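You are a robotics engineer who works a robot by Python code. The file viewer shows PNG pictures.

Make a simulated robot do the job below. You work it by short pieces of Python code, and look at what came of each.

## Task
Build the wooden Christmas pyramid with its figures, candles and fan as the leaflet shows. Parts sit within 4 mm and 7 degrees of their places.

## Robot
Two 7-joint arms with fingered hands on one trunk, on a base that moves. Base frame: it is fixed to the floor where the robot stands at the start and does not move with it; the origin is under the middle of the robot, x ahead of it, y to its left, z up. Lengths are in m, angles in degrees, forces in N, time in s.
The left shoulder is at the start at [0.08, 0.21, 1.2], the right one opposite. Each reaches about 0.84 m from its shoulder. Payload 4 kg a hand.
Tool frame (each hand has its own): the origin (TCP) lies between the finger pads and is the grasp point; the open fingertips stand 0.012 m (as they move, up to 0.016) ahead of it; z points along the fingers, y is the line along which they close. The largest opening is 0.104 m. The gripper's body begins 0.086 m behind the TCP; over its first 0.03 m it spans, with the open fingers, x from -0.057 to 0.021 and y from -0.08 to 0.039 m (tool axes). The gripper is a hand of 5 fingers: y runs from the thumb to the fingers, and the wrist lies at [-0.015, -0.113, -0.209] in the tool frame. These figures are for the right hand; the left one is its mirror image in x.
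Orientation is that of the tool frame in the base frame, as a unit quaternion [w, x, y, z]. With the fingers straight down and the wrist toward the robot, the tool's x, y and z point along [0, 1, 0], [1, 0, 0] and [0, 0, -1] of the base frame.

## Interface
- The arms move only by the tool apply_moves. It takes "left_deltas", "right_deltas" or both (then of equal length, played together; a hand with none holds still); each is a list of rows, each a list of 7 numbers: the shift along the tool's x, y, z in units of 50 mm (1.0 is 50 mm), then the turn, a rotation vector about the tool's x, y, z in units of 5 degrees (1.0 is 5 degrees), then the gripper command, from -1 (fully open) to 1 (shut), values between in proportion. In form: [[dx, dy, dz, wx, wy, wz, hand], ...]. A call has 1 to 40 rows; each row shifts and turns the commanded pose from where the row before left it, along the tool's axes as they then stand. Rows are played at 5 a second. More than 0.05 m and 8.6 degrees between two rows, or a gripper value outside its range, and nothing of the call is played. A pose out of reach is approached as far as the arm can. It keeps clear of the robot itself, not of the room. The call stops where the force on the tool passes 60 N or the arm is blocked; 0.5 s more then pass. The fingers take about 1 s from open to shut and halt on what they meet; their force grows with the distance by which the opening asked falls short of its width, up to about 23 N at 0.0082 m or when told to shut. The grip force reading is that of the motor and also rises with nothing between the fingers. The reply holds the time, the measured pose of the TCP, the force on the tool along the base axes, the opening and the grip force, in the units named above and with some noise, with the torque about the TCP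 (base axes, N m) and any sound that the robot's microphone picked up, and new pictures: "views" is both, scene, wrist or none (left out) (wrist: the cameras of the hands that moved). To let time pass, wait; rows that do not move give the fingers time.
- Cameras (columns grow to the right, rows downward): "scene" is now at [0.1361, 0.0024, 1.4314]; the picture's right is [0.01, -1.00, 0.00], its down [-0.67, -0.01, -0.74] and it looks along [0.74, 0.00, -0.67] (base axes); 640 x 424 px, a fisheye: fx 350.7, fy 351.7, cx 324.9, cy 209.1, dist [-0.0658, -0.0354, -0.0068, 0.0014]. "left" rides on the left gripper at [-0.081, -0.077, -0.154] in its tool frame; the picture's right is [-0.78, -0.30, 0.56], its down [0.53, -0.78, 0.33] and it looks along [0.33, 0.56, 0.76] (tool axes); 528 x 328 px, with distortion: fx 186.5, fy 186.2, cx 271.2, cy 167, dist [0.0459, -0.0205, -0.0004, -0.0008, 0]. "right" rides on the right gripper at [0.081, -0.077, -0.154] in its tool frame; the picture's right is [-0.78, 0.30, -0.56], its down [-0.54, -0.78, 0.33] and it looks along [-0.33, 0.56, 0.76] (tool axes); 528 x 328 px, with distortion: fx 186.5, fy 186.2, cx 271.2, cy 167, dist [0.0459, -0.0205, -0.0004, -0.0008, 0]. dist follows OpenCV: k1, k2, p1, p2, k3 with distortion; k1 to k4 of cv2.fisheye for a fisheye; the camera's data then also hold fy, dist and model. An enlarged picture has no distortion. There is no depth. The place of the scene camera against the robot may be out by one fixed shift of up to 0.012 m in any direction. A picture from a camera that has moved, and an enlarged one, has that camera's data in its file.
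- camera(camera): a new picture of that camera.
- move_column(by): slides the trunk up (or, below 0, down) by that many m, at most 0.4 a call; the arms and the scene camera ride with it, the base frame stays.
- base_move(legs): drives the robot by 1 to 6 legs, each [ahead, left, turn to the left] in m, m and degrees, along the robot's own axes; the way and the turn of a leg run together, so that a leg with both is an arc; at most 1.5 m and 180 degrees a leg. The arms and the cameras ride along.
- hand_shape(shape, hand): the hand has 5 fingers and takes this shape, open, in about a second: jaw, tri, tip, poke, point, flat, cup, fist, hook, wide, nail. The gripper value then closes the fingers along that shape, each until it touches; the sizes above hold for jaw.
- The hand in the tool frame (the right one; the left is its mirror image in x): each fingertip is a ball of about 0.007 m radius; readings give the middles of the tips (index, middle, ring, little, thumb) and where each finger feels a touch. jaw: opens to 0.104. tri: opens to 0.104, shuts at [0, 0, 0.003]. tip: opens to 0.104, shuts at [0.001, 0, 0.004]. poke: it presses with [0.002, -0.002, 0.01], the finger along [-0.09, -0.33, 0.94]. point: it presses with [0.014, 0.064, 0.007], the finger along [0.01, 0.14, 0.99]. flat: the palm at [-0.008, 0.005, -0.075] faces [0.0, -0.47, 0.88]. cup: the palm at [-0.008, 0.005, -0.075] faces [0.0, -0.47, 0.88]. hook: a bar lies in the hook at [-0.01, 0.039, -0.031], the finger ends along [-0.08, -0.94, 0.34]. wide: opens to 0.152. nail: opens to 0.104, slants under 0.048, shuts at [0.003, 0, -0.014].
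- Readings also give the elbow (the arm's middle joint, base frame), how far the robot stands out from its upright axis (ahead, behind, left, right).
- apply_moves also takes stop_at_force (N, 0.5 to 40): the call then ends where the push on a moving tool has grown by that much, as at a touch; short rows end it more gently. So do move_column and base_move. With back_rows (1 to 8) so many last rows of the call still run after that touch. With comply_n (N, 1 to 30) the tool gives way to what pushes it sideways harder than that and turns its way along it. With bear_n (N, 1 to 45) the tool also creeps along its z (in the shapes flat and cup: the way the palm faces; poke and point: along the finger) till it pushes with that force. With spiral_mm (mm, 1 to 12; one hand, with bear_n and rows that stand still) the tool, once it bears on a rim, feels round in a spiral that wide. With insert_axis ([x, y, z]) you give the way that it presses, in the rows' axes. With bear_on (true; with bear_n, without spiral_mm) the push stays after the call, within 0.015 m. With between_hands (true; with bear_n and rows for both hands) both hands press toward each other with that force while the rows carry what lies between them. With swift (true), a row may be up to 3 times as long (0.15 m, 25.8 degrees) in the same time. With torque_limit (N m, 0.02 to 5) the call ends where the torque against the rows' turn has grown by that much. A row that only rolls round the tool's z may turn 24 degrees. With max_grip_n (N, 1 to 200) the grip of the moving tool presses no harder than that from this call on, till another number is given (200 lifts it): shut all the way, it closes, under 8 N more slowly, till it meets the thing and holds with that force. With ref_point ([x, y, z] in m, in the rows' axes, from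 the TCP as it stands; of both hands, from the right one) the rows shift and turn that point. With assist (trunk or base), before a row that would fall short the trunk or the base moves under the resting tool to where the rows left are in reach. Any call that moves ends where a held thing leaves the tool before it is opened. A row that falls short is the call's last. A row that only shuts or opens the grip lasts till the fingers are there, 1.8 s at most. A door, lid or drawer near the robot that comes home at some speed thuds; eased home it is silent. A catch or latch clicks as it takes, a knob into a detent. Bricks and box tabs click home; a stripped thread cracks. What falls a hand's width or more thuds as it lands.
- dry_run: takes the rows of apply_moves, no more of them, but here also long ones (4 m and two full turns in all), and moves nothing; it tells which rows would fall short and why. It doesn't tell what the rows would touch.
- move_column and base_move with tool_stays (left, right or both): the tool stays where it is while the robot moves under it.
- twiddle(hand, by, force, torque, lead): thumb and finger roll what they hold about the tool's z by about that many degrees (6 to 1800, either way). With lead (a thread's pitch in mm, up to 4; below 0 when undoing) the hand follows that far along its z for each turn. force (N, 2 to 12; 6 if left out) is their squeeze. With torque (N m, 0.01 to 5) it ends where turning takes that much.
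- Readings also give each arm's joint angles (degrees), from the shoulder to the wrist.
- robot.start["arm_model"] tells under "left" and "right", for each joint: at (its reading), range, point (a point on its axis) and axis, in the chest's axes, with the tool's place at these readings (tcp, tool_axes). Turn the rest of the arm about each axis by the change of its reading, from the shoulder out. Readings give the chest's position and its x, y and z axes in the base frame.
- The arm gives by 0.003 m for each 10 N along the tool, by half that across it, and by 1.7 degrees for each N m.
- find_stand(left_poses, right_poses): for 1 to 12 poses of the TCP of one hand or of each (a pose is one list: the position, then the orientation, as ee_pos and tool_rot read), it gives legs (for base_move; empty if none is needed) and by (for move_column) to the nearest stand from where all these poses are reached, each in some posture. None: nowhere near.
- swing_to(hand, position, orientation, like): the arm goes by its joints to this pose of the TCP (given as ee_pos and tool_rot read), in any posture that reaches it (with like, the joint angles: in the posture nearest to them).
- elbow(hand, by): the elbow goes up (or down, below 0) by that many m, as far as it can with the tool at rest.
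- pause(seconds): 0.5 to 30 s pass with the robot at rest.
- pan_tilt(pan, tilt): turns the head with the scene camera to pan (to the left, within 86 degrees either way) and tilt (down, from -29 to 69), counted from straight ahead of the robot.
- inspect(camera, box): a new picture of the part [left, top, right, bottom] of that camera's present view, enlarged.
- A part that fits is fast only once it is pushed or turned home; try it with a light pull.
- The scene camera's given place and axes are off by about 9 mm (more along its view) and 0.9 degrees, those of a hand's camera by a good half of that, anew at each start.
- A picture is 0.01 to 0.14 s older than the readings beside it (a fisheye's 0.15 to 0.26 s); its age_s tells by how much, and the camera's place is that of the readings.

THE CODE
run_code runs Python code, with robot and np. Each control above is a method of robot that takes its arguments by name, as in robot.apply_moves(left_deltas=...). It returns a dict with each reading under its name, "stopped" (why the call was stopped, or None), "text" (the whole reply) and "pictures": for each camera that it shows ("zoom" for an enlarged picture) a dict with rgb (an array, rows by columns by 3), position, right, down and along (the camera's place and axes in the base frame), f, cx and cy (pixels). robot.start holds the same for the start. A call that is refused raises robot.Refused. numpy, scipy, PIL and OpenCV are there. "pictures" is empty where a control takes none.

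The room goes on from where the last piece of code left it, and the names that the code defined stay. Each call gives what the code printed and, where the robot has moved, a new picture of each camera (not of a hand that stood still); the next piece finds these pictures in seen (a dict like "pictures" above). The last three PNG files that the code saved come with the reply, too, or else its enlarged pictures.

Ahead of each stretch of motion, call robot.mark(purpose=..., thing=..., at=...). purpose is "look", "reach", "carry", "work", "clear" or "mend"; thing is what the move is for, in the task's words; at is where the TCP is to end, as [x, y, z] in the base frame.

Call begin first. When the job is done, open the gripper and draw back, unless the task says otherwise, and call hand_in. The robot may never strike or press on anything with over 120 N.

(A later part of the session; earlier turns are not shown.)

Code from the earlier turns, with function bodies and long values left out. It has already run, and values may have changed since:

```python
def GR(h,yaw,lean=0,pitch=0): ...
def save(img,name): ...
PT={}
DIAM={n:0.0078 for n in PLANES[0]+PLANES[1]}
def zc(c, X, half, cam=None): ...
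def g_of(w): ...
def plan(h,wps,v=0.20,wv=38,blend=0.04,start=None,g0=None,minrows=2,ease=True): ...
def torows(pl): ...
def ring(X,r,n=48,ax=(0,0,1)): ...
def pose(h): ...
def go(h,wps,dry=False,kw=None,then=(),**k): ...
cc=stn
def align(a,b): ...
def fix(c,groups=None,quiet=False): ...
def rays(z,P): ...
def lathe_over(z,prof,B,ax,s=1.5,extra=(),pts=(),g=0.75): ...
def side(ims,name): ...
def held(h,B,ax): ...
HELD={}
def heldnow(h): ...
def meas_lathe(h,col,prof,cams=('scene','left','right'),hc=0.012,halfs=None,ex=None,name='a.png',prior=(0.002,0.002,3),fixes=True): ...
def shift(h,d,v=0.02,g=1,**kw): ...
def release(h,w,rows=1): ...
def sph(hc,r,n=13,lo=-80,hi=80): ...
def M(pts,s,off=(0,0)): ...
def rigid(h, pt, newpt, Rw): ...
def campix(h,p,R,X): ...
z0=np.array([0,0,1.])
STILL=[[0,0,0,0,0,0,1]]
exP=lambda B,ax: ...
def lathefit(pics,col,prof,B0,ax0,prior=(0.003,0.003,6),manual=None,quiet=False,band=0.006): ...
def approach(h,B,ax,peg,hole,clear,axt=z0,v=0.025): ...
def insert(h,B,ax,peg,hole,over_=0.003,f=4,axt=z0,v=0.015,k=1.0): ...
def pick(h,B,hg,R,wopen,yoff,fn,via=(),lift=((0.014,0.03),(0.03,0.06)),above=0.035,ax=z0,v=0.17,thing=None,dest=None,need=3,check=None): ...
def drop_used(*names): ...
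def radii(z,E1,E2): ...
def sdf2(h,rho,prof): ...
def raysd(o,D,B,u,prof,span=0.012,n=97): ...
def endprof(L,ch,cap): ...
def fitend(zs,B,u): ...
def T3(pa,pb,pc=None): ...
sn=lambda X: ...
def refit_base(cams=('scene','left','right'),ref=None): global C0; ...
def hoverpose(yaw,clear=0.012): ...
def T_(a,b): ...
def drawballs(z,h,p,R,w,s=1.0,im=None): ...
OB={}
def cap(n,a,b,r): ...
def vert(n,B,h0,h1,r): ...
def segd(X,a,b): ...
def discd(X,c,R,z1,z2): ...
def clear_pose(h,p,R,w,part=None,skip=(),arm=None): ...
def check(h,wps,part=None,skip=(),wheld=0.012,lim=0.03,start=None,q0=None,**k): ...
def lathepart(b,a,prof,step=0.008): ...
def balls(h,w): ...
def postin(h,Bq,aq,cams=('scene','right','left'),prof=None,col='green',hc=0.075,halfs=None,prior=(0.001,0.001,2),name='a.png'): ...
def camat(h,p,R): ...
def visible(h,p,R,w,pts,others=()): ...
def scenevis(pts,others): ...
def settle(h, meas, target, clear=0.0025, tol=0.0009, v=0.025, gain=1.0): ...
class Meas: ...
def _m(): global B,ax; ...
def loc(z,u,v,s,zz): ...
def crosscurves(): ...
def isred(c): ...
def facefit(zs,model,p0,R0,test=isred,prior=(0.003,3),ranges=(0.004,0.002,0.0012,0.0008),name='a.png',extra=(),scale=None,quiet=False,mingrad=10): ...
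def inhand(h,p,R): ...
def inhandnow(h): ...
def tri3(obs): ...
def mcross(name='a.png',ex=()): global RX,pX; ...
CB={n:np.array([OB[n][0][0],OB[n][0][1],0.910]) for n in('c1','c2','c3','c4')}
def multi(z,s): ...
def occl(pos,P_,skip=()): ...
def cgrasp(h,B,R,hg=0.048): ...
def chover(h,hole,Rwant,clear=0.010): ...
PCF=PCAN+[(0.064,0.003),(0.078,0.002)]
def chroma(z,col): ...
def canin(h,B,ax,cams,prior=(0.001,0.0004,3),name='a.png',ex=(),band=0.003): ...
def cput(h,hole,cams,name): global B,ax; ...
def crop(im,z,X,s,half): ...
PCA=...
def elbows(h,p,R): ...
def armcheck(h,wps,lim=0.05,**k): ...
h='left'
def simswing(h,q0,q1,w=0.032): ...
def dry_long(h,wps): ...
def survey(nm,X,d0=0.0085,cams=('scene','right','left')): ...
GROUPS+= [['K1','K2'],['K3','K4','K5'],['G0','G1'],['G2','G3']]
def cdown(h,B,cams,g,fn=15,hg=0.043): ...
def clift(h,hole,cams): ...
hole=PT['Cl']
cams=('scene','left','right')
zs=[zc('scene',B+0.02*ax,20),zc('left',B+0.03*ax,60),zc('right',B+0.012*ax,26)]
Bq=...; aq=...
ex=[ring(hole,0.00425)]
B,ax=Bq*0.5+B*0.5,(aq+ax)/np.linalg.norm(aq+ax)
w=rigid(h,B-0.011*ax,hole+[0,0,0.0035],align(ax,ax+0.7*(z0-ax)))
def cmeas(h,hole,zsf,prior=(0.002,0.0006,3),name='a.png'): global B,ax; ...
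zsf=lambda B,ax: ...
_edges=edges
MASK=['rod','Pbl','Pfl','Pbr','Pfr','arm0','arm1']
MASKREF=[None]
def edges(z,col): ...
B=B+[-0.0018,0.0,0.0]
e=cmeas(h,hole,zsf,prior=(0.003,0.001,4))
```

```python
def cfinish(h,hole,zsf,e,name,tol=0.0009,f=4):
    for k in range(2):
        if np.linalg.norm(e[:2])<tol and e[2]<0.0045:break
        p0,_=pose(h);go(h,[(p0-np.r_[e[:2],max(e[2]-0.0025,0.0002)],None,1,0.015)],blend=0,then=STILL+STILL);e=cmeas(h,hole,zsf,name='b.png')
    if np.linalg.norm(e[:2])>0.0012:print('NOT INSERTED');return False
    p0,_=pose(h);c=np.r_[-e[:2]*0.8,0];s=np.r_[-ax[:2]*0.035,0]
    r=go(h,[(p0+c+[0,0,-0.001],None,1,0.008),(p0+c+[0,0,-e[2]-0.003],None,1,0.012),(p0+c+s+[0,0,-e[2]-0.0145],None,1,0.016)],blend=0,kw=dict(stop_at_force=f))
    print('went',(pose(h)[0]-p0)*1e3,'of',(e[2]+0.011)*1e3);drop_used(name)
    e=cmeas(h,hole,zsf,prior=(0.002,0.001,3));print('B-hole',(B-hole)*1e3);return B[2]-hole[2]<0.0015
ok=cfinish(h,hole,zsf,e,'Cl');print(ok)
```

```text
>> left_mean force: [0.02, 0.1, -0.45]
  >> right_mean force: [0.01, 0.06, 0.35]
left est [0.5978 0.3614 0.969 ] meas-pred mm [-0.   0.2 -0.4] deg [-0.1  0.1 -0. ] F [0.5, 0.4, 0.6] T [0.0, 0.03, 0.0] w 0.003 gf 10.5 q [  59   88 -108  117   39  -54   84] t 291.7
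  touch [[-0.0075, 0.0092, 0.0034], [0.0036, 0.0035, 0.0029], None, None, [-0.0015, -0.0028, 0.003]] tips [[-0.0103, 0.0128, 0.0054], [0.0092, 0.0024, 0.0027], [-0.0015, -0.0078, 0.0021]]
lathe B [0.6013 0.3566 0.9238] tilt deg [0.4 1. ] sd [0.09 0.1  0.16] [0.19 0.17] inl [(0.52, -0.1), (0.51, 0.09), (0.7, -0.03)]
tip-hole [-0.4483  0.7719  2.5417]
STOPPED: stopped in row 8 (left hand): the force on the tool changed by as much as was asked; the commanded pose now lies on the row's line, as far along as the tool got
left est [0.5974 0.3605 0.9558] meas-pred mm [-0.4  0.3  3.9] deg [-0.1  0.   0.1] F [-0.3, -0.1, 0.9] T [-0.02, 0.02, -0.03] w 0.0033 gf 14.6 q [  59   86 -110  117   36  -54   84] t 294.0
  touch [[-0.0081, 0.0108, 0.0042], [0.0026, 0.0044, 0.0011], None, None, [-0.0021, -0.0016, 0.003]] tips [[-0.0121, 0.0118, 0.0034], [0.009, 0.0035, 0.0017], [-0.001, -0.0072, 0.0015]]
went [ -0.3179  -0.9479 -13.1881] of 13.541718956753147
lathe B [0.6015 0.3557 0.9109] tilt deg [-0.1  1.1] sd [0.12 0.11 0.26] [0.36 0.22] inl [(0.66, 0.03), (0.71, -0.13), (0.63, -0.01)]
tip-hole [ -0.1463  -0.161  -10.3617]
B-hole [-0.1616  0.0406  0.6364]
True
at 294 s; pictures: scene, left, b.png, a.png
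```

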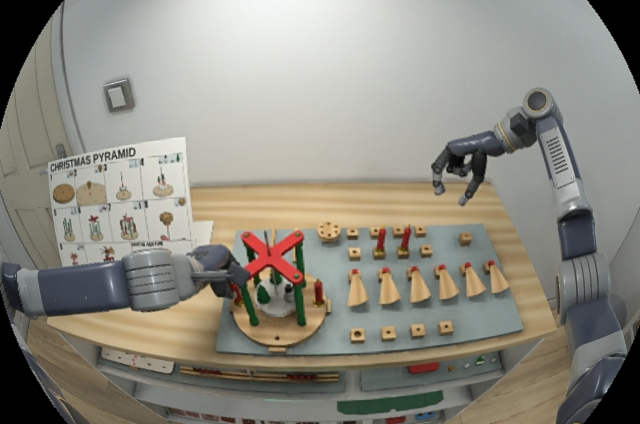

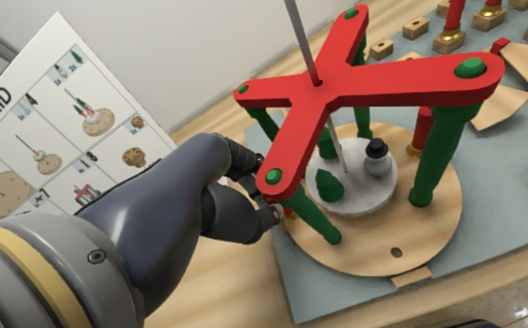

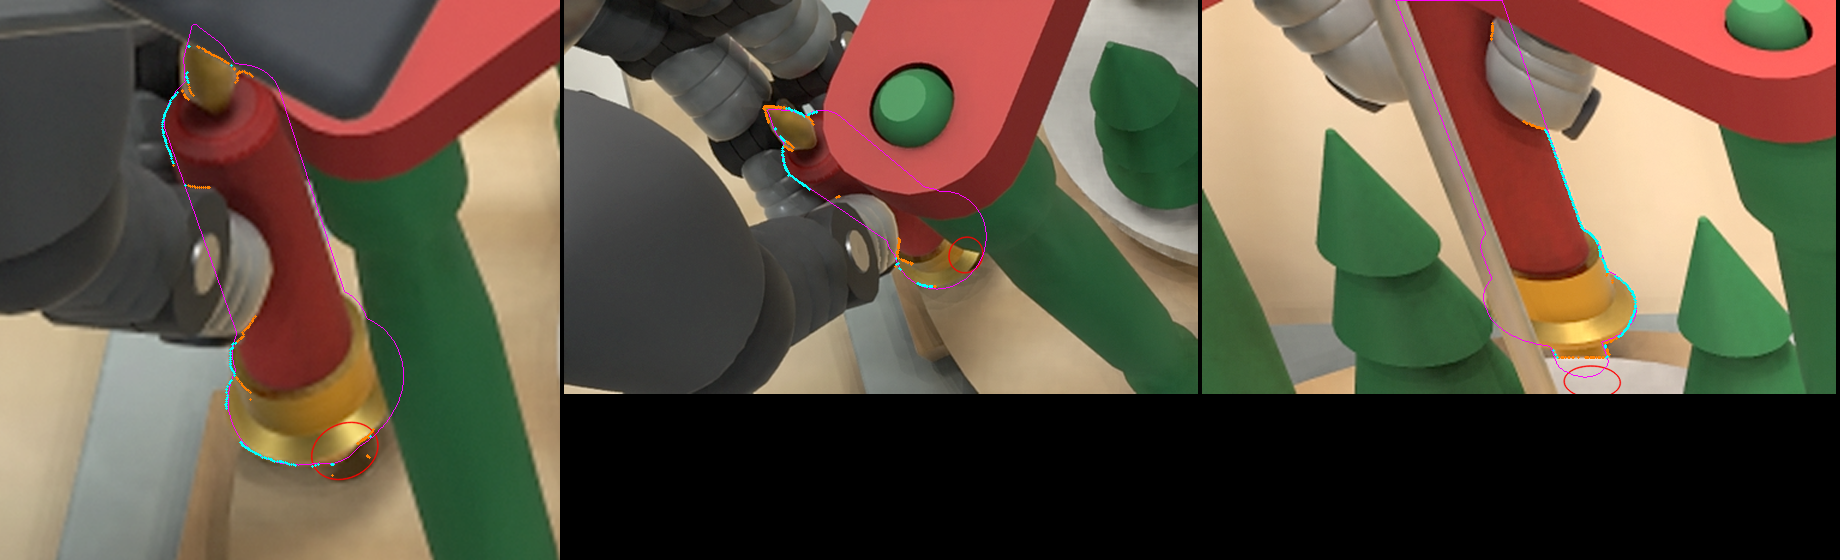

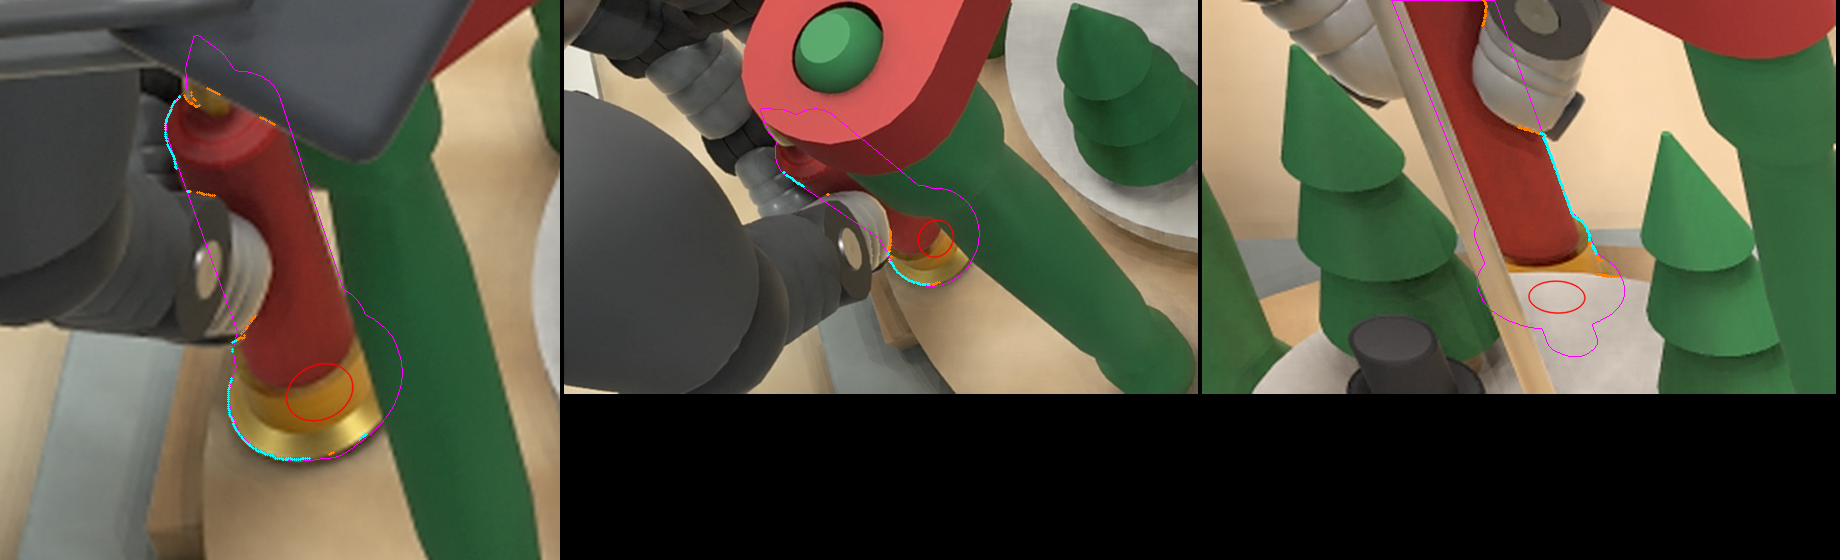

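```python
vert('Cl',PT['Cl'],0,0.07,0.0075);MASKREF[0]=None
h='left';n='c2';p0,Rn=pose(h);g=g_of(0.030)
R=GR(h,45,16);gp=cgrasp(h,CB[n],R,0.043)
wp=[(p0+[0,0.008,0.05],None,g,0.1),([0.68,0.385,1.065],GR(h,3,13),g),([0.745,0.22,1.07],GR(h,28,14),g),(gp+[0,0.005,0.075],R,g),(gp+[0,0,0.04],R,g,0.08)]
q=check(h,wp+[(gp,R,g,0.05)],g0=g,v=0.2,lim=0.03);armcheck(h,wp+[(gp,R,g,0.05)],g0=g,v=0.2);r=go(h,wp+[(gp,R,g,0.05)],dry=True,g0=g,v=0.2)
b_=R.T@(CB[n]-gp);a_=R.T@z0
for yaw,L in[(70,14),(80,14),(90,14),(80,20)]:
    R2=GR(h,yaw,L);hp=PT['Cf']+[0,0,0.021]-R2@b_
    wp2=[(gp+[-0.005,0,0.055],R,1,0.1),([0.58,0.11,1.02],GR(h,55,L),1),([0.495,0.21,1.02],GR(h,yaw-8,L),1),(hp+[-0.03,-0.005,0.03],R2,1),(hp+[-0.003,0,0.012],R2,1,0.1),(hp,R2,1,0.05)]
    print(yaw,L,dry_long(h,[(w[0],w[1]) for w in wp]+[(gp,R)]+[(w[0],w[1]) for w in wp2]+[(hp-[0,0,0.022],R2)])[:220])
    check(h,wp2+[(hp-[0,0,0.021],R2,1,0.05)],part=lathepart(b_,a_,PCF,0.006),start=(gp,R),q0=q,g0=1,v=0.18,lim=0.025,skip=('c2','base','mat'))
```

```text
clear mm (row,ball): {'Cl': (4, 2, 0), 'c2': (7, 18, 16), 'Pbl': (16, 1, 2), 'arm1': (19, 7, 16), 'Pfl': (22, 1, 18), 'leaflet': (22, 6, 31), 'arm0': (24, 1, 21), 'c3': (25, 19, 16), 'platter': (27, 1, 0)} q end [ -17.   87. -109.   46.   60.  -77.  123.]
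  forearm, any elbow: {'Pfr': (46, 21, 1), 'arm1': (44, 21, 1)}
21 rows: every row is in reach
Traceback (most recent call last):
  File "code168", line 10, in <module>
    print(yaw,L,dry_long(h,[(w[0],w[1]) for w in wp]+[(gp,R)]+[(w[0],w[1]) for w in wp2]+[(hp-[0,0,0.022],R2)])[:220])
                ~~~~~~~~^^^^^^^^^^^^^^^^^^^^^^^^^^^^^^^^^^^^^^^^^^^^^^^^^^^^^^^^^^^^^^^^^^^^^^^^^^^^^^^^^^^^^^^
  File "code158", line 3, in dry_long
    seq=[(np.array(w[0],float),w[1],0.4) for w in wps];return robot.dry_run(**{h+'_deltas':torows((seq,pose(h)))})['text'].split('\n')[0]
                                                                                           ~~~~~~^^^^^^^^^^^^^^^
  File "code15", line 38, in torows
    d=R.T@(q-p)/0.05;w=np.degrees(Rot.from_matrix(R.T@Q).as_rotvec())/5
                                                  ~~~^~
ValueError: matmul: Input operand 1 does not have enough dimensions (has 0, gufunc core with signature (n?,k),(k,m?)->(n?,m?) requires 1)
at 294 s; pictures: scene
```

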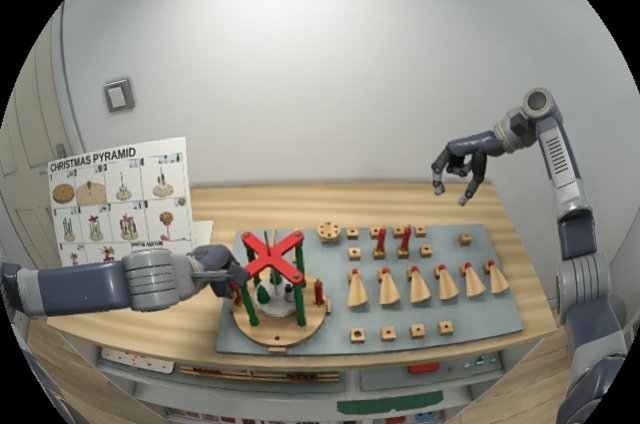

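```python
def dry_long(h,wps,start=None):
    seq=[];Rl=pose(h)[1]
    for w in wps:Rl=Rl if w[1] is None else w[1];seq.append((np.array(w[0],float),Rl,0.4))
    return robot.dry_run(**{h+'_deltas':torows((seq,pose(h)))})['text'].split('\n')[0]
for yaw,L in[(70,14),(80,14),(90,14),(80,20)]:
    R2=GR(h,yaw,L);hp=PT['Cf']+[0,0,0.021]-R2@b_
    wp2=[(gp+[-0.005,0,0.055],R,1,0.1),([0.58,0.11,1.02],GR(h,55,L),1),([0.495,0.21,1.02],GR(h,yaw-8,L),1),(hp+[-0.03,-0.005,0.03],R2,1),(hp+[-0.003,0,0.012],R2,1,0.1),(hp,R2,1,0.05)]
    print(yaw,L,dry_long(h,wp+[(gp,R)]+wp2+[(hp-[0,0,0.022],R2)])[:220])
    check(h,wp2+[(hp-[0,0,0.021],R2,1,0.05)],part=lathepart(b_,a_,PCF,0.006),start=(gp,R),q0=q,g0=1,v=0.18,lim=0.025,skip=('c2','base','mat'))
```

```text
70 14 every row is in reach
  clear mm (row,ball): {'Pfl': (3, 17, 4), 'mat': (4, 19, 44), 'arm0': (10, 16, 5), 'platter': (15, 19, 0), 'arm1': (19, 11, 4), 'Pfr': (21, 11, 4), 'fig1': (22, 19, 2)} q end [  14.   85. -106.  108.   59. -110.  170.]
80 14 every row is in reach
  clear mm (row,ball): {'mat': (4, 19, 44), 'Pfl': (7, 17, 4), 'arm0': (14, 16, 5), 'platter': (16, 19, 0), 'arm1': (20, 11, 4), 'Pfr': (23, 11, 4)} q end [  14.   82. -102.  103.   62. -113.  170.]
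90 14 every row is in reach
  clear mm (row,ball): {'mat': (4, 19, 44), 'Pfl': (11, 17, 2), 'arm0': (18, 16, 5), 'platter': (18, 19, 0), 'Pfr': (21, 17, 18), 'arm1': (23, 11, 4)} q end [  13.   83. -100.   96.   68. -113.  170.]
80 20 every row is in reach
  clear mm (row,ball): {'mat': (4, 19, 44), 'Pfl': (12, 17, 2), 'platter': (20, 19, 0), 'arm0': (21, 16, 5), 'arm1': (22, 11, 4), 'Pfr': (25, 11, 4)} q end [  18.   78. -101.  108.   54. -113.  170.]
at 294 s; pictures: scene
```

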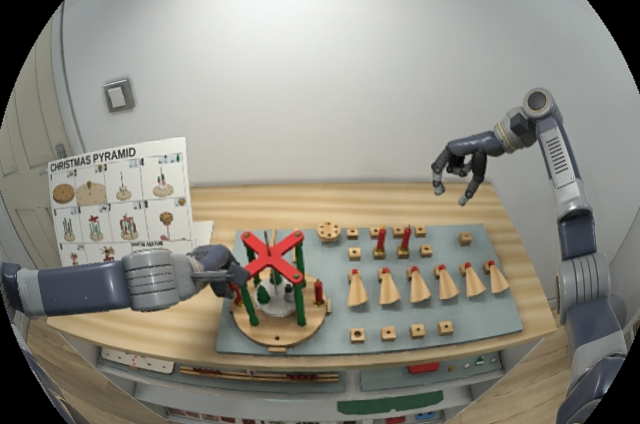

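```python
R=GR(h,45,18);gp=cgrasp(h,CB[n],R,0.043)
wp=[(p0+[0,0.008,0.05],None,g,0.1),([0.68,0.387,1.065],GR(h,3,13),g),([0.748,0.22,1.07],GR(h,28,15),g),(gp+[0,0.005,0.075],R,g),(gp+[0,0,0.04],R,g,0.08)]
robot.mark(purpose='clear',thing='candle',at=[float(x) for x in wp[0][0]])
r=release(h,0.030)
robot.mark(purpose='reach',thing='candle',at=[float(x) for x in gp])
r=go(h,wp,v=0.2,then=[[0,0,0,0,0,0,g]])
PT['K6']=CB['c1'].copy();DIAM['K6']=0.0087;GROUPS[[i for i,g_ in enumerate(GROUPS) if 'K1' in g_][0]].append('K6')
B,ax=canin(h,CB[n],z0,('left','right'),prior=(0.0004,0.0002,0.3))
```

```text
>> left_mean force: [-0.07, 0.17, 0.22]
  >> right_mean force: [-0.04, 0.05, -0.17]
left est [0.5974 0.3605 0.9557] meas-pred mm [-0.   0.1 -0.3] deg [ 0.  0. -0.] F [-0.3, -0.2, -0.2] T [-0.03, 0.01, 0.0] w 0.0296 gf 0.0 q [  59   86 -110  117   35  -54   84] t 295.5
left est [0.7381 0.0862 0.9973] meas-pred mm [-0.1  0.4  1.3] deg [ 0.2 -0.1 -0.3] F [0.2, -0.4, 1.0] T [0.03, -0.02, -0.03] w 0.0296 gf 0.1 q [ -14   90 -104   52   57  -80  124] t 300.0
lathe B [0.7398 0.0859 0.91  ] tilt deg [-0.1 -0.1] sd [0.08 0.12 0.19] [0.14 0.16] inl [(0.8, -0.12), (0.84, 0.0)]
in tool: axis [-0.3072  0.0015 -0.9516] lean 17.9 at tip level mm [-0.5448  0.4555  3.5   ] h 83.8
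at 300 s; pictures: scene, left, a.png
```

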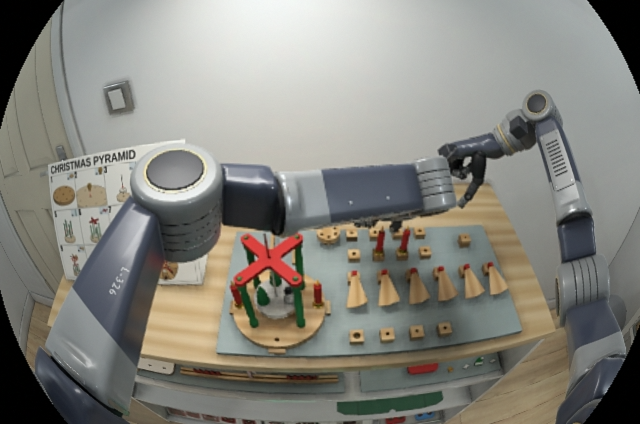

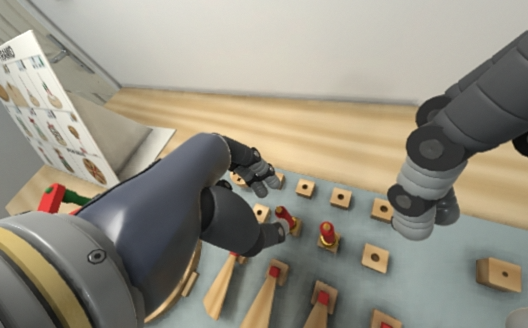

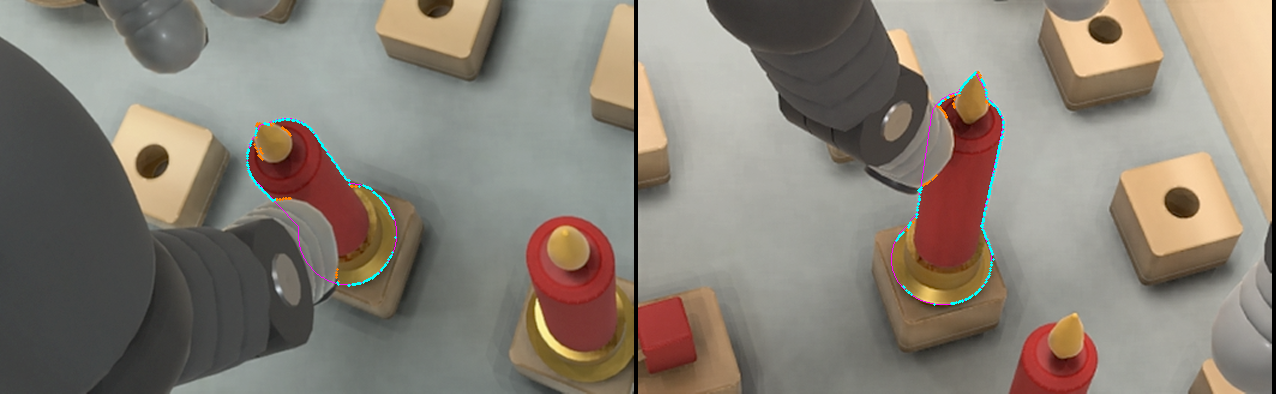

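```python
def handgap(pl,Rl,pr,Rr,wl=0.03,wr=0.03):
    C1,r1=balls('left',wl);C2,r2=balls('right',wr);return (np.linalg.norm((pl+C1@Rl.T)[:,None]-(pr+C2@Rr.T)[None],axis=2)-r1[:,None]-r2[None]).min()
gap=handgap(gp,R,*pose('right'));print('gap',gap);assert gap>0.025
hole=PT['Cf'];cams=('left','right')
_cg=cgrasp
def cgrasp(h,B,R,hg=0.048):return B+[0,0,hg]-R@np.array([0.0006 if h=='left' else -0.0006,0.001,0.0035])
if cdown(h,CB[n],cams,g,fn=11):
    OB.pop(n);B,ax=clift(h,hole,cams)
```

```text
gap 0.034304856825101745
left est [0.738  0.0853 0.9569] meas-pred mm [-0.8  0.6  0.2] deg [-0.  -0.  -0.1] F [0.3, -0.5, -0.4] T [0.02, 0.01, -0.02] w 0.0296 gf 0.1 q [ -16   85 -106   49   54  -76  126] t 301.4
lathe B [0.7397 0.086  0.91  ] tilt deg [0.  0.1] sd [0.09 0.14 0.19] [0.16 0.18] inl [(0.55, -0.2), (0.77, -0.05)]
in tool: axis [-0.3094  0.0048 -0.9509] lean 18.0 at tip level mm [0.0463 1.5762 3.5   ] h 43.6
  >> left_mean force: [0.02, 0.3, 0.24]
  >> right_mean force: [0.14, 0.16, -0.14]
left est [0.7378 0.0855 0.9569] meas-pred mm [-0.6  0.5  0. ] deg [ 0.  0. -0.] F [-0.5, 0.7, 0.0] T [0.05, 0.01, -0.03] w 0.0065 gf 8.1 q [ -16   85 -106   49   54  -76  126] t 302.7
  touch [[-0.0049, 0.0057, 0.0029], [0.0045, 0.0065, 0.0082], None, None, [0.0003, -0.006, 0.0028]] tips [[-0.0087, 0.01, 0.0036], [0.0086, 0.0102, 0.0036], [0.0, -0.0112, 0.0029]]
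left est [0.7377 0.0848 0.9736] meas-pred mm [-0.2 -1.8 -0.9] deg [-0.  -0.  -0.1] F [-0.9, 0.3, -0.3] T [0.01, -0.02, -0.02] w 0.0045 gf 7.8 q [ -16   86 -104   50   55  -78  125] t 303.8
  touch [[-0.0056, 0.007, 0.0024], [0.0058, 0.0072, 0.0084], None, None, [0.0008, -0.0046, 0.0025]] tips [[-0.0087, 0.01, 0.0036], [0.0091, 0.0104, 0.0051], [0.0, -0.0112, 0.0029]]
lathe B [0.7386 0.0824 0.9256] tilt deg [-0.4  4. ] sd [0.19 0.35 0.72] [0.17 0.29] inl [(0.65, -0.09), (0.62, 0.01)]
in tool: axis [-0.2543  0.0456 -0.966 ] lean 14.7 at tip level mm [1.0316 2.0097 3.5   ] h 43.7
at 304 s; pictures: scene, left, a.png
```

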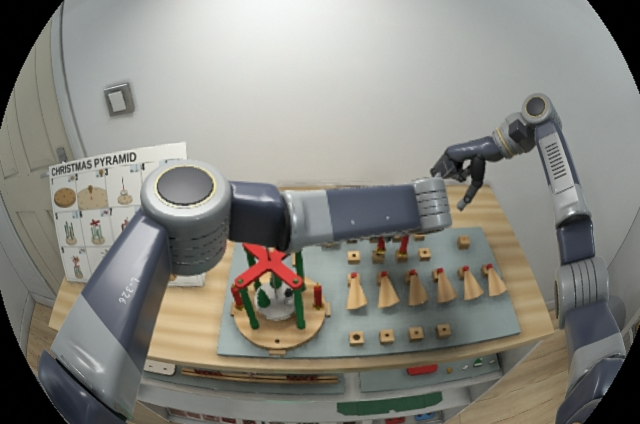

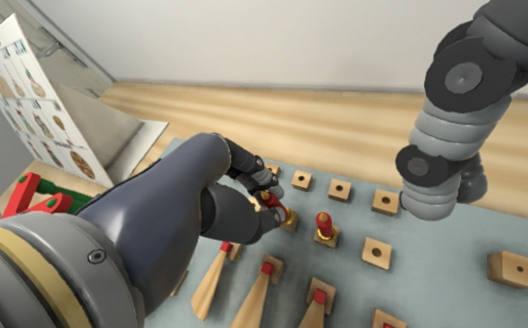

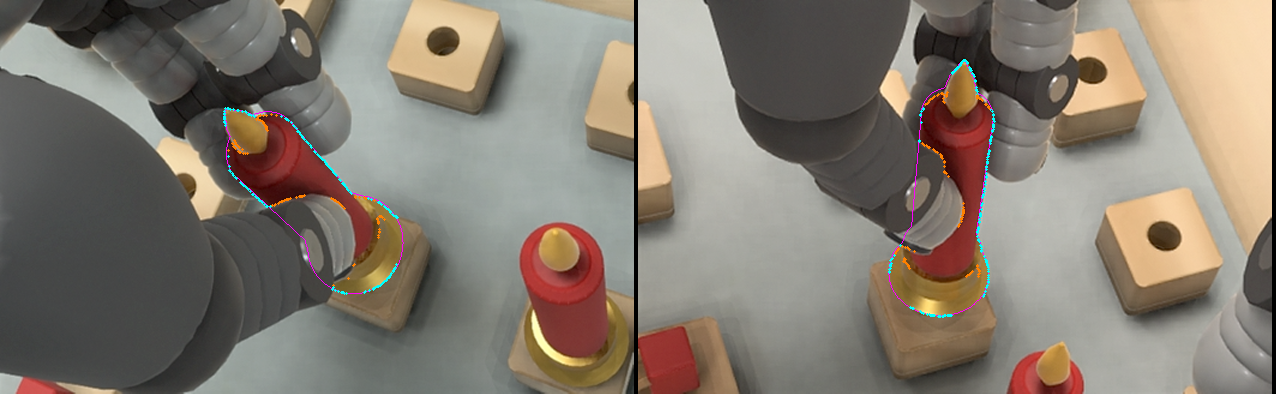

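```python
hp,R2=chover(h,hole,GR(h,82,15));p0,Rn=pose(h)
wp=[(p0+[-0.012,0.004,0.035],None,1,0.12),([0.58,0.115,1.015],GR(h,55,16),1),([0.495,0.21,1.015],GR(h,74,15),1),(hp+[-0.03,-0.005,0.028],R2,1),(hp+[-0.003,0,0.012],R2,1,0.1),(hp,R2,1,0.05)]
check(h,wp,part=lathepart(*HELD[h],PCF,0.006),v=0.18,lim=0.03);gap=min(handgap(p,R_,*pose('right')) for p,R_,_ in plan(h,wp,v=0.18)[0]);print('gap',gap)
r=go(h,wp,dry=True,v=0.18);assert 'every row' in r['text'] and gap>0.025
r=go(h,wp,v=0.18,then=STILL+STILL)
MASK.append('Cr');MASKREF[0]=hole+[0,0,0.05]
zsf=lambda B,ax:[zc('scene',B+0.02*ax,22),zc('left',B+0.03*ax,60),zc('right',B+0.025*ax,32)]
e=cmeas(h,hole,zsf,prior=(0.002,0.001,5));e=cmeas(h,hole,zsf,prior=(0.002,0.001,5))
```

```text
clear mm (row,ball): {'base': (9, 15, 44), 'Pfl': (10, 15, 4), 'arm0': (16, 14, 5), 'arm1': (20, 9, 4), 'platter': (21, 15, 46), 'Pfr': (22, 9, 4), 'mat': (25, 15, 44), 'bl1': (25, 4, 44), 'c3': (29, 1, 16)} q end [  12.   86. -103.  101.   67. -113.  170.]
gap 0.04117790883406088
15 rows: every row is in reach
  >> left_mean force: [0.36, 0.21, -0.31]
  >> right_mean force: [-0.49, 0.24, 0.28]
left est [0.5306 0.2753 0.9773] meas-pred mm [-1.7 -0.3 -1.7] deg [ 0.1 -0.  -0.2] F [-0.4, -0.7, 0.0] T [0.0, 0.02, -0.02] w 0.0049 gf 7.9 q [ -87   39   60  102  -80 -103   84] t 310.1
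  touch [[-0.0053, 0.007, 0.0027], [0.0053, 0.0062, 0.0056], None, None, [0.0002, -0.0051, 0.0027]] tips [[-0.0087, 0.01, 0.0036], [0.0091, 0.0095, 0.0045], [-0.0006, -0.0098, 0.0029]]
lathe B [0.5337 0.2762 0.9304] tilt deg [-3.2  2.4] sd [0.1  0.27 0.36] [0.17 0.27] inl [(0.9, -0.0), (0.84, 0.06)]
tip-hole [ 2.2728 -2.0159  9.2266]
lathe B [0.5336 0.2761 0.9304] tilt deg [-3.1  2.6] sd [0.09 0.24 0.29] [0.15 0.26] inl [(0.87, -0.01), (0.78, 0.03)]
tip-hole [ 2.2105 -2.0824  9.1413]
at 310 s; pictures: scene, left, a.png
```

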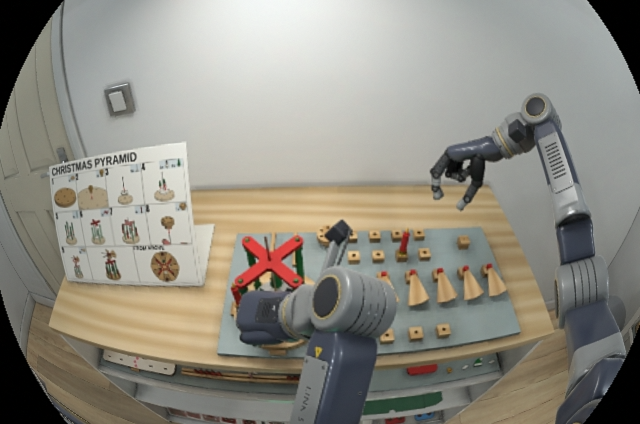

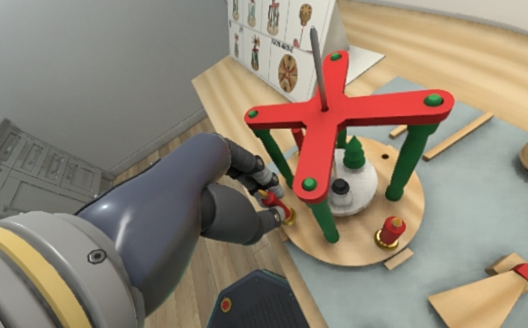

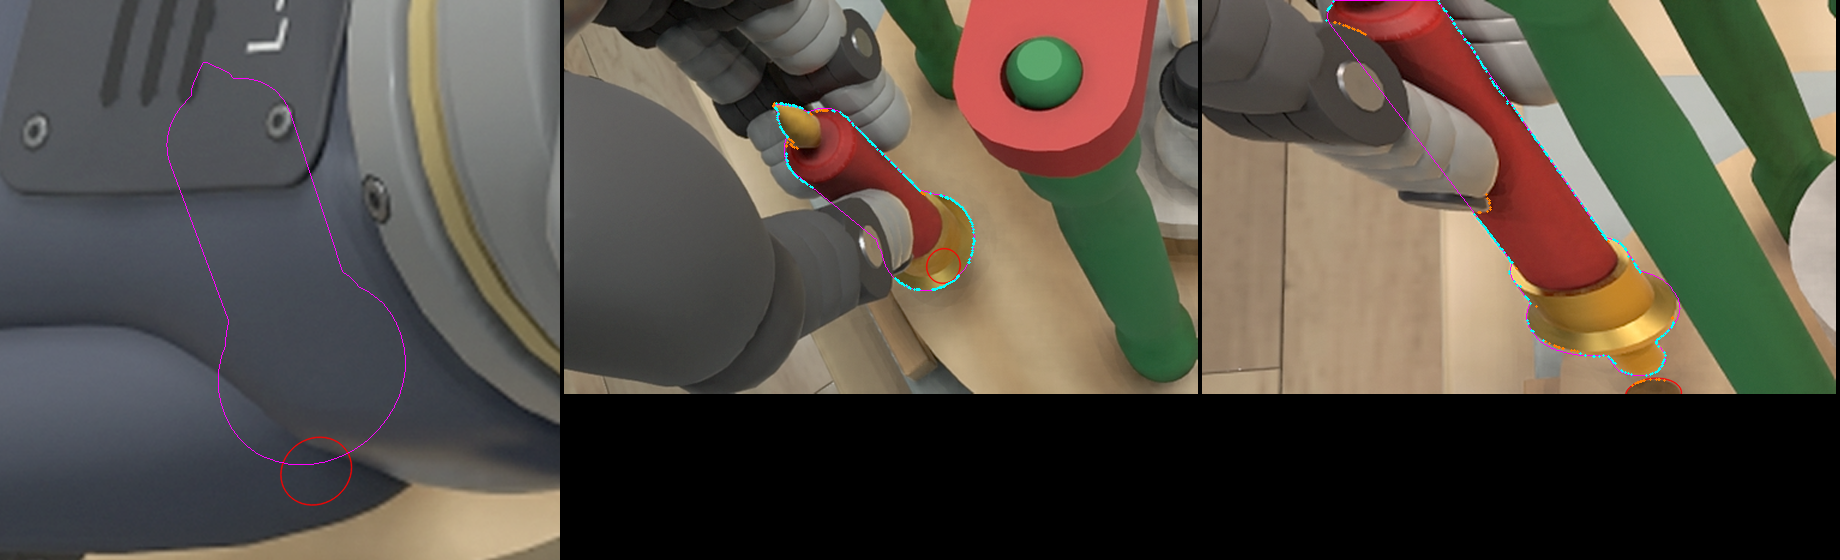

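```python
zsf=lambda B,ax:[zc('left',B+0.03*ax,60),zc('right',B+0.018*ax,34)]
w=rigid(h,B-0.011*ax,hole+[0,0,0.0035],align(ax,ax+0.8*(z0-ax)));print({k:round(d*1e3) for k,(d,j) in clear_pose(h,w[0]-[0,0,0.014],w[1],0.03).items() if d<0.02})
r=go(h,[(w[0],w[1],1,0.02)],blend=0,wv=8,then=STILL)
fix('left');e=cmeas(h,hole,zsf,name='c.png')
ok=cfinish(h,hole,zsf,e,'Cf');print(ok)
```

```text
{'Pfl': 7, 'platter': 19}
left est [0.5309 0.2752 0.972 ] meas-pred mm [-0.1 -0.1  0.7] deg [-0.  -0.   0.2] F [-0.3, 0.5, 0.1] T [0.0, 0.0, 0.0] w 0.0049 gf 7.5 q [ -86   40   60   99  -82 -103   84] t 311.2
  touch [[-0.0054, 0.0072, 0.0021], [0.0056, 0.006, 0.0059], None, None, [-0.0002, -0.0054, 0.0019]] tips [[-0.0087, 0.01, 0.0036], [0.0091, 0.0095, 0.0045], [-0.0006, -0.0098, 0.0029]]
left fix n 1 before px 2.9 after 0.18 max 0.3
lathe B [0.5326 0.2777 0.9256] tilt deg [-1.2  0.9] sd [0.11 0.28 0.36] [0.16 0.26] inl [(0.65, -0.17), (0.77, 0.09)]
tip-hole [ 0.8001 -0.165   4.3898]
STOPPED: stopped in row 6 (left hand): the force on the tool changed by as much as was asked; the commanded pose now lies on the row's line, as far along as the tool got
left est [0.5316 0.2758 0.9663] meas-pred mm [ 0.6  1.  13.2] deg [-0.1 -0.   0.1] F [-0.1, 0.4, 0.8] T [-0.03, 0.02, -0.01] w 0.0053 gf 9.8 q [ -86   39   60   99  -81 -103   85] t 313.0
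  touch [[-0.0054, 0.0069, 0.0029], [0.0048, 0.0058, 0.0068], None, None, [0.0014, -0.0051, 0.0025]] tips [[-0.0086, 0.0097, 0.0037], [0.0091, 0.0085, 0.0035], [-0.0006, -0.0098, 0.0029]]
went [ 0.6641  0.6436 -5.7187] of 15.389813825330545
lathe B [0.5343 0.2778 0.9199] tilt deg [-3.9  0.9] sd [0.11 0.29 0.4 ] [0.18 0.27] inl [(0.9, 0.04), (0.59, -0.14)]
tip-hole [ 3.0848 -0.0439 -1.3464]
B-hole [2.3391 0.1211 9.627 ]
False
at 313 s; pictures: scene, left, c.png, a.png
```

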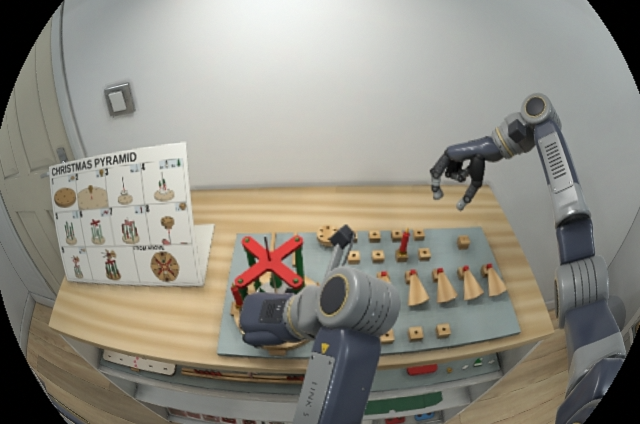

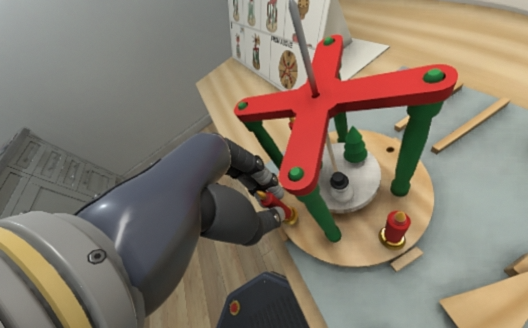

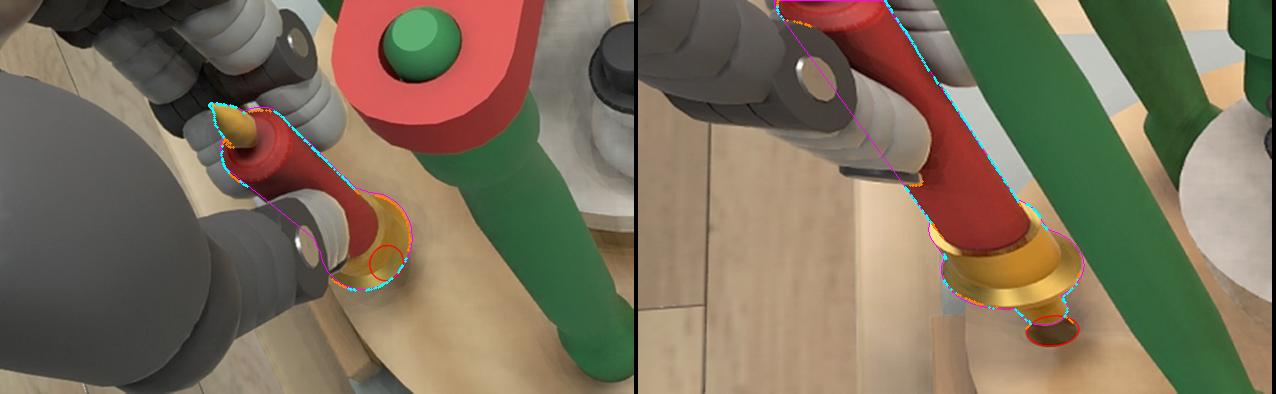

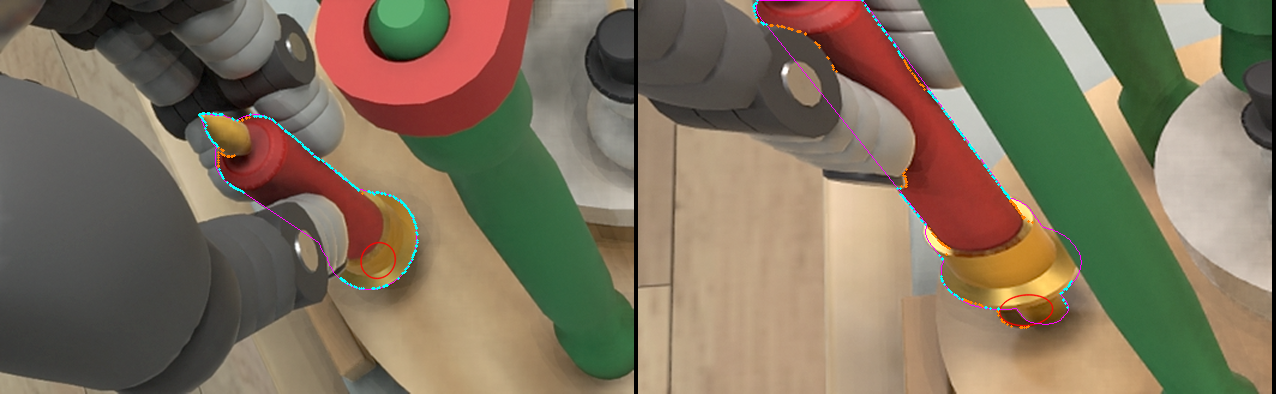

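```python
GROUPS.append(['Cf']) if False else None
zr_=zc('right',B+0.015*ax,30);zl_=zc('left',B+0.03*ax,60)
for nm,z in(('right',zr_),('left',zl_)):
    o_=cc(z)['position'];dv=(B-o_)/(B-o_)[2]
    Bq,aq=lathefit([z],'candle',PCA,B+dv*(hole[2]+0.0112-B[2]),ax,prior=(0.002,0.00003,0.7),band=0.003);print(nm,'tip-hole',(Bq-0.011*aq-hole)*1e3)
    if nm=='right':Br,ar=Bq,aq
save(lathe_over(zr_,PCA,Br,ar,3,[ring(hole,0.00425)]),'a.png')
```

```text
lathe B [0.535  0.276  0.9215] tilt deg [-4.2  0.9] sd [0.17 0.38 0.03] [0.37 0.63] inl [(0.71, -0.0)]
right tip-hole [ 3.8153 -1.8547  0.2439]
lathe B [0.5346 0.2772 0.9214] tilt deg [-3.7  0.5] sd [0.09 0.15 0.03] [0.18 0.27] inl [(0.89, -0.06)]
left tip-hole [ 3.2661 -0.6091  0.212 ]
at 313 s; pictures: a.png
```

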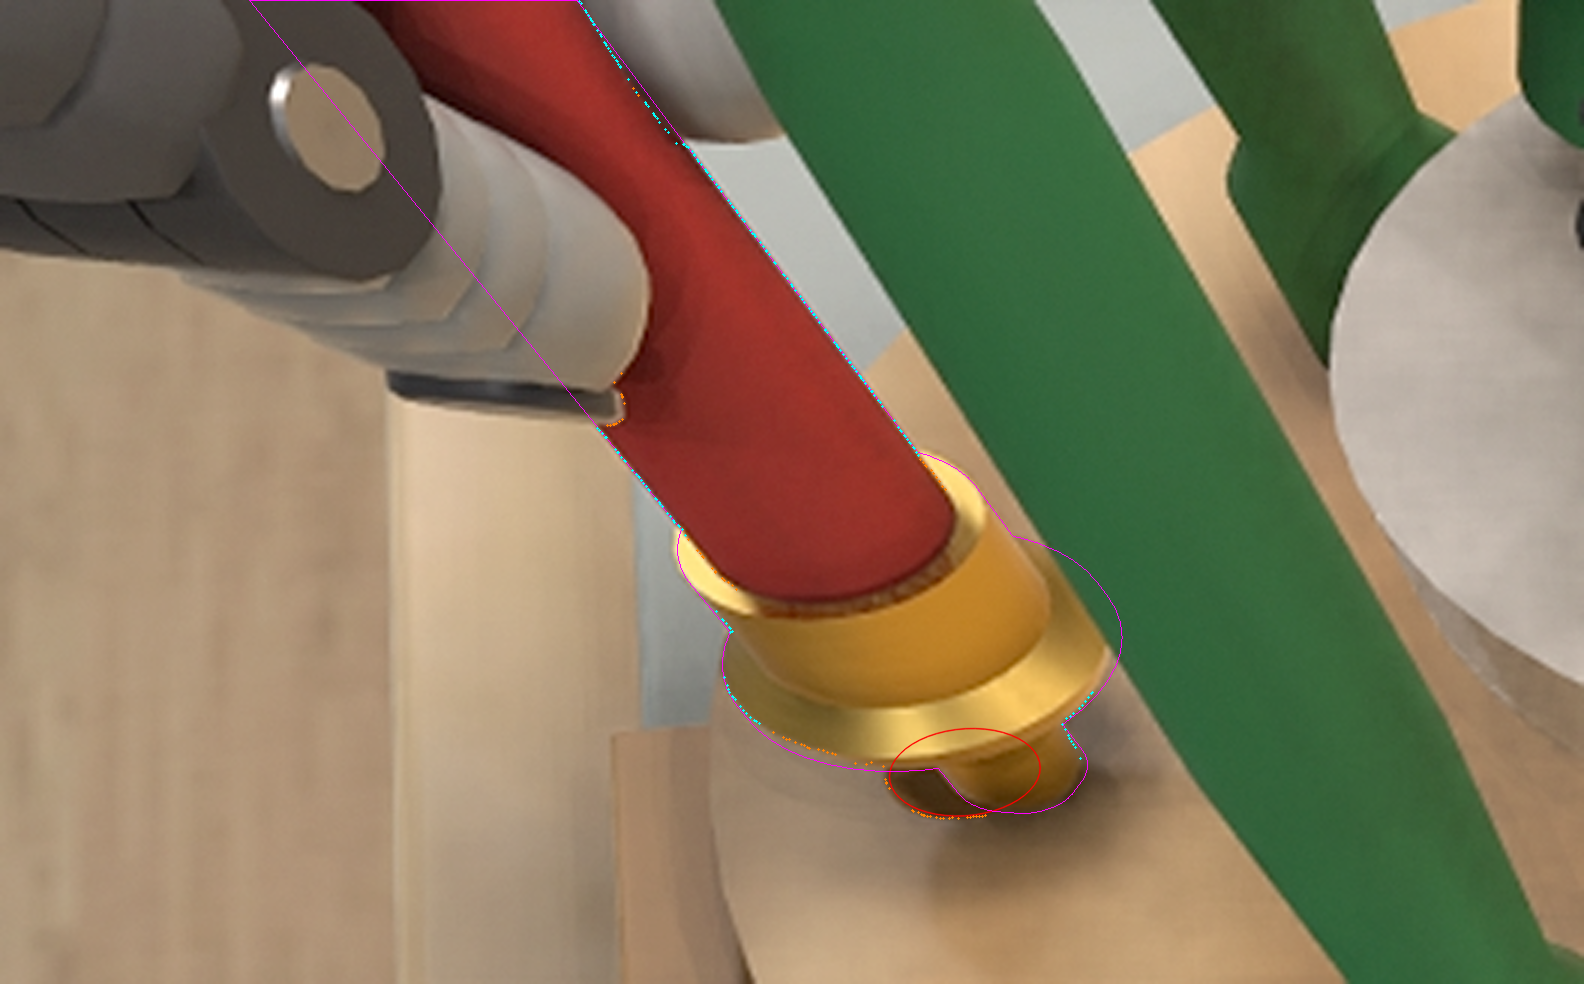

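```python
B=hole+np.array([0.00345,-0.0008,0.0002])+0.011*ax;held(h,B,ax)
robot.mark(purpose='mend',thing='candle',at=[float(x) for x in pose(h)[0]-[0,0,0.011]])
p0,_=pose(h);go(h,[(p0+[-0.0003,0,0.0014],None,1,0.01),(p0+[-0.0036,0.0008,0.0014],None,1,0.012)],blend=0,then=STILL)
e=cmeas(h,hole,zsf,prior=(0.002,0.0003,3))
zr_=zc('right',B+0.005*ax,24);save(lathe_over(zr_,PCA,B,ax,2.5,[ring(hole,0.00425)]),'b.png')
```

```text
left est [0.5274 0.2762 0.9674] meas-pred mm [-1.6 -1.2 -0.6] deg [-0.1 -0.  -0.1] F [0.1, -0.3, -0.6] T [0.0, 0.0, 0.02] w 0.0055 gf 7.8 q [ -87   39   60  100  -81 -104   84] t 314.2
  touch [[-0.005, 0.0076, 0.0031], [0.0061, 0.0056, 0.0058], None, None, [0.0009, -0.0051, 0.0027]] tips [[-0.0089, 0.0101, 0.0038], [0.0097, 0.0092, 0.0045], [0.0005, -0.0109, 0.0033]]
lathe B [0.5285 0.2773 0.9223] tilt deg [-1.9  0.7] sd [0.09 0.21 0.25] [0.16 0.26] inl [(0.88, -0.08), (0.64, 0.01)]
tip-hole [-3.0879 -0.5612  1.0158]
at 314 s; pictures: scene, left, a.png, b.png
```

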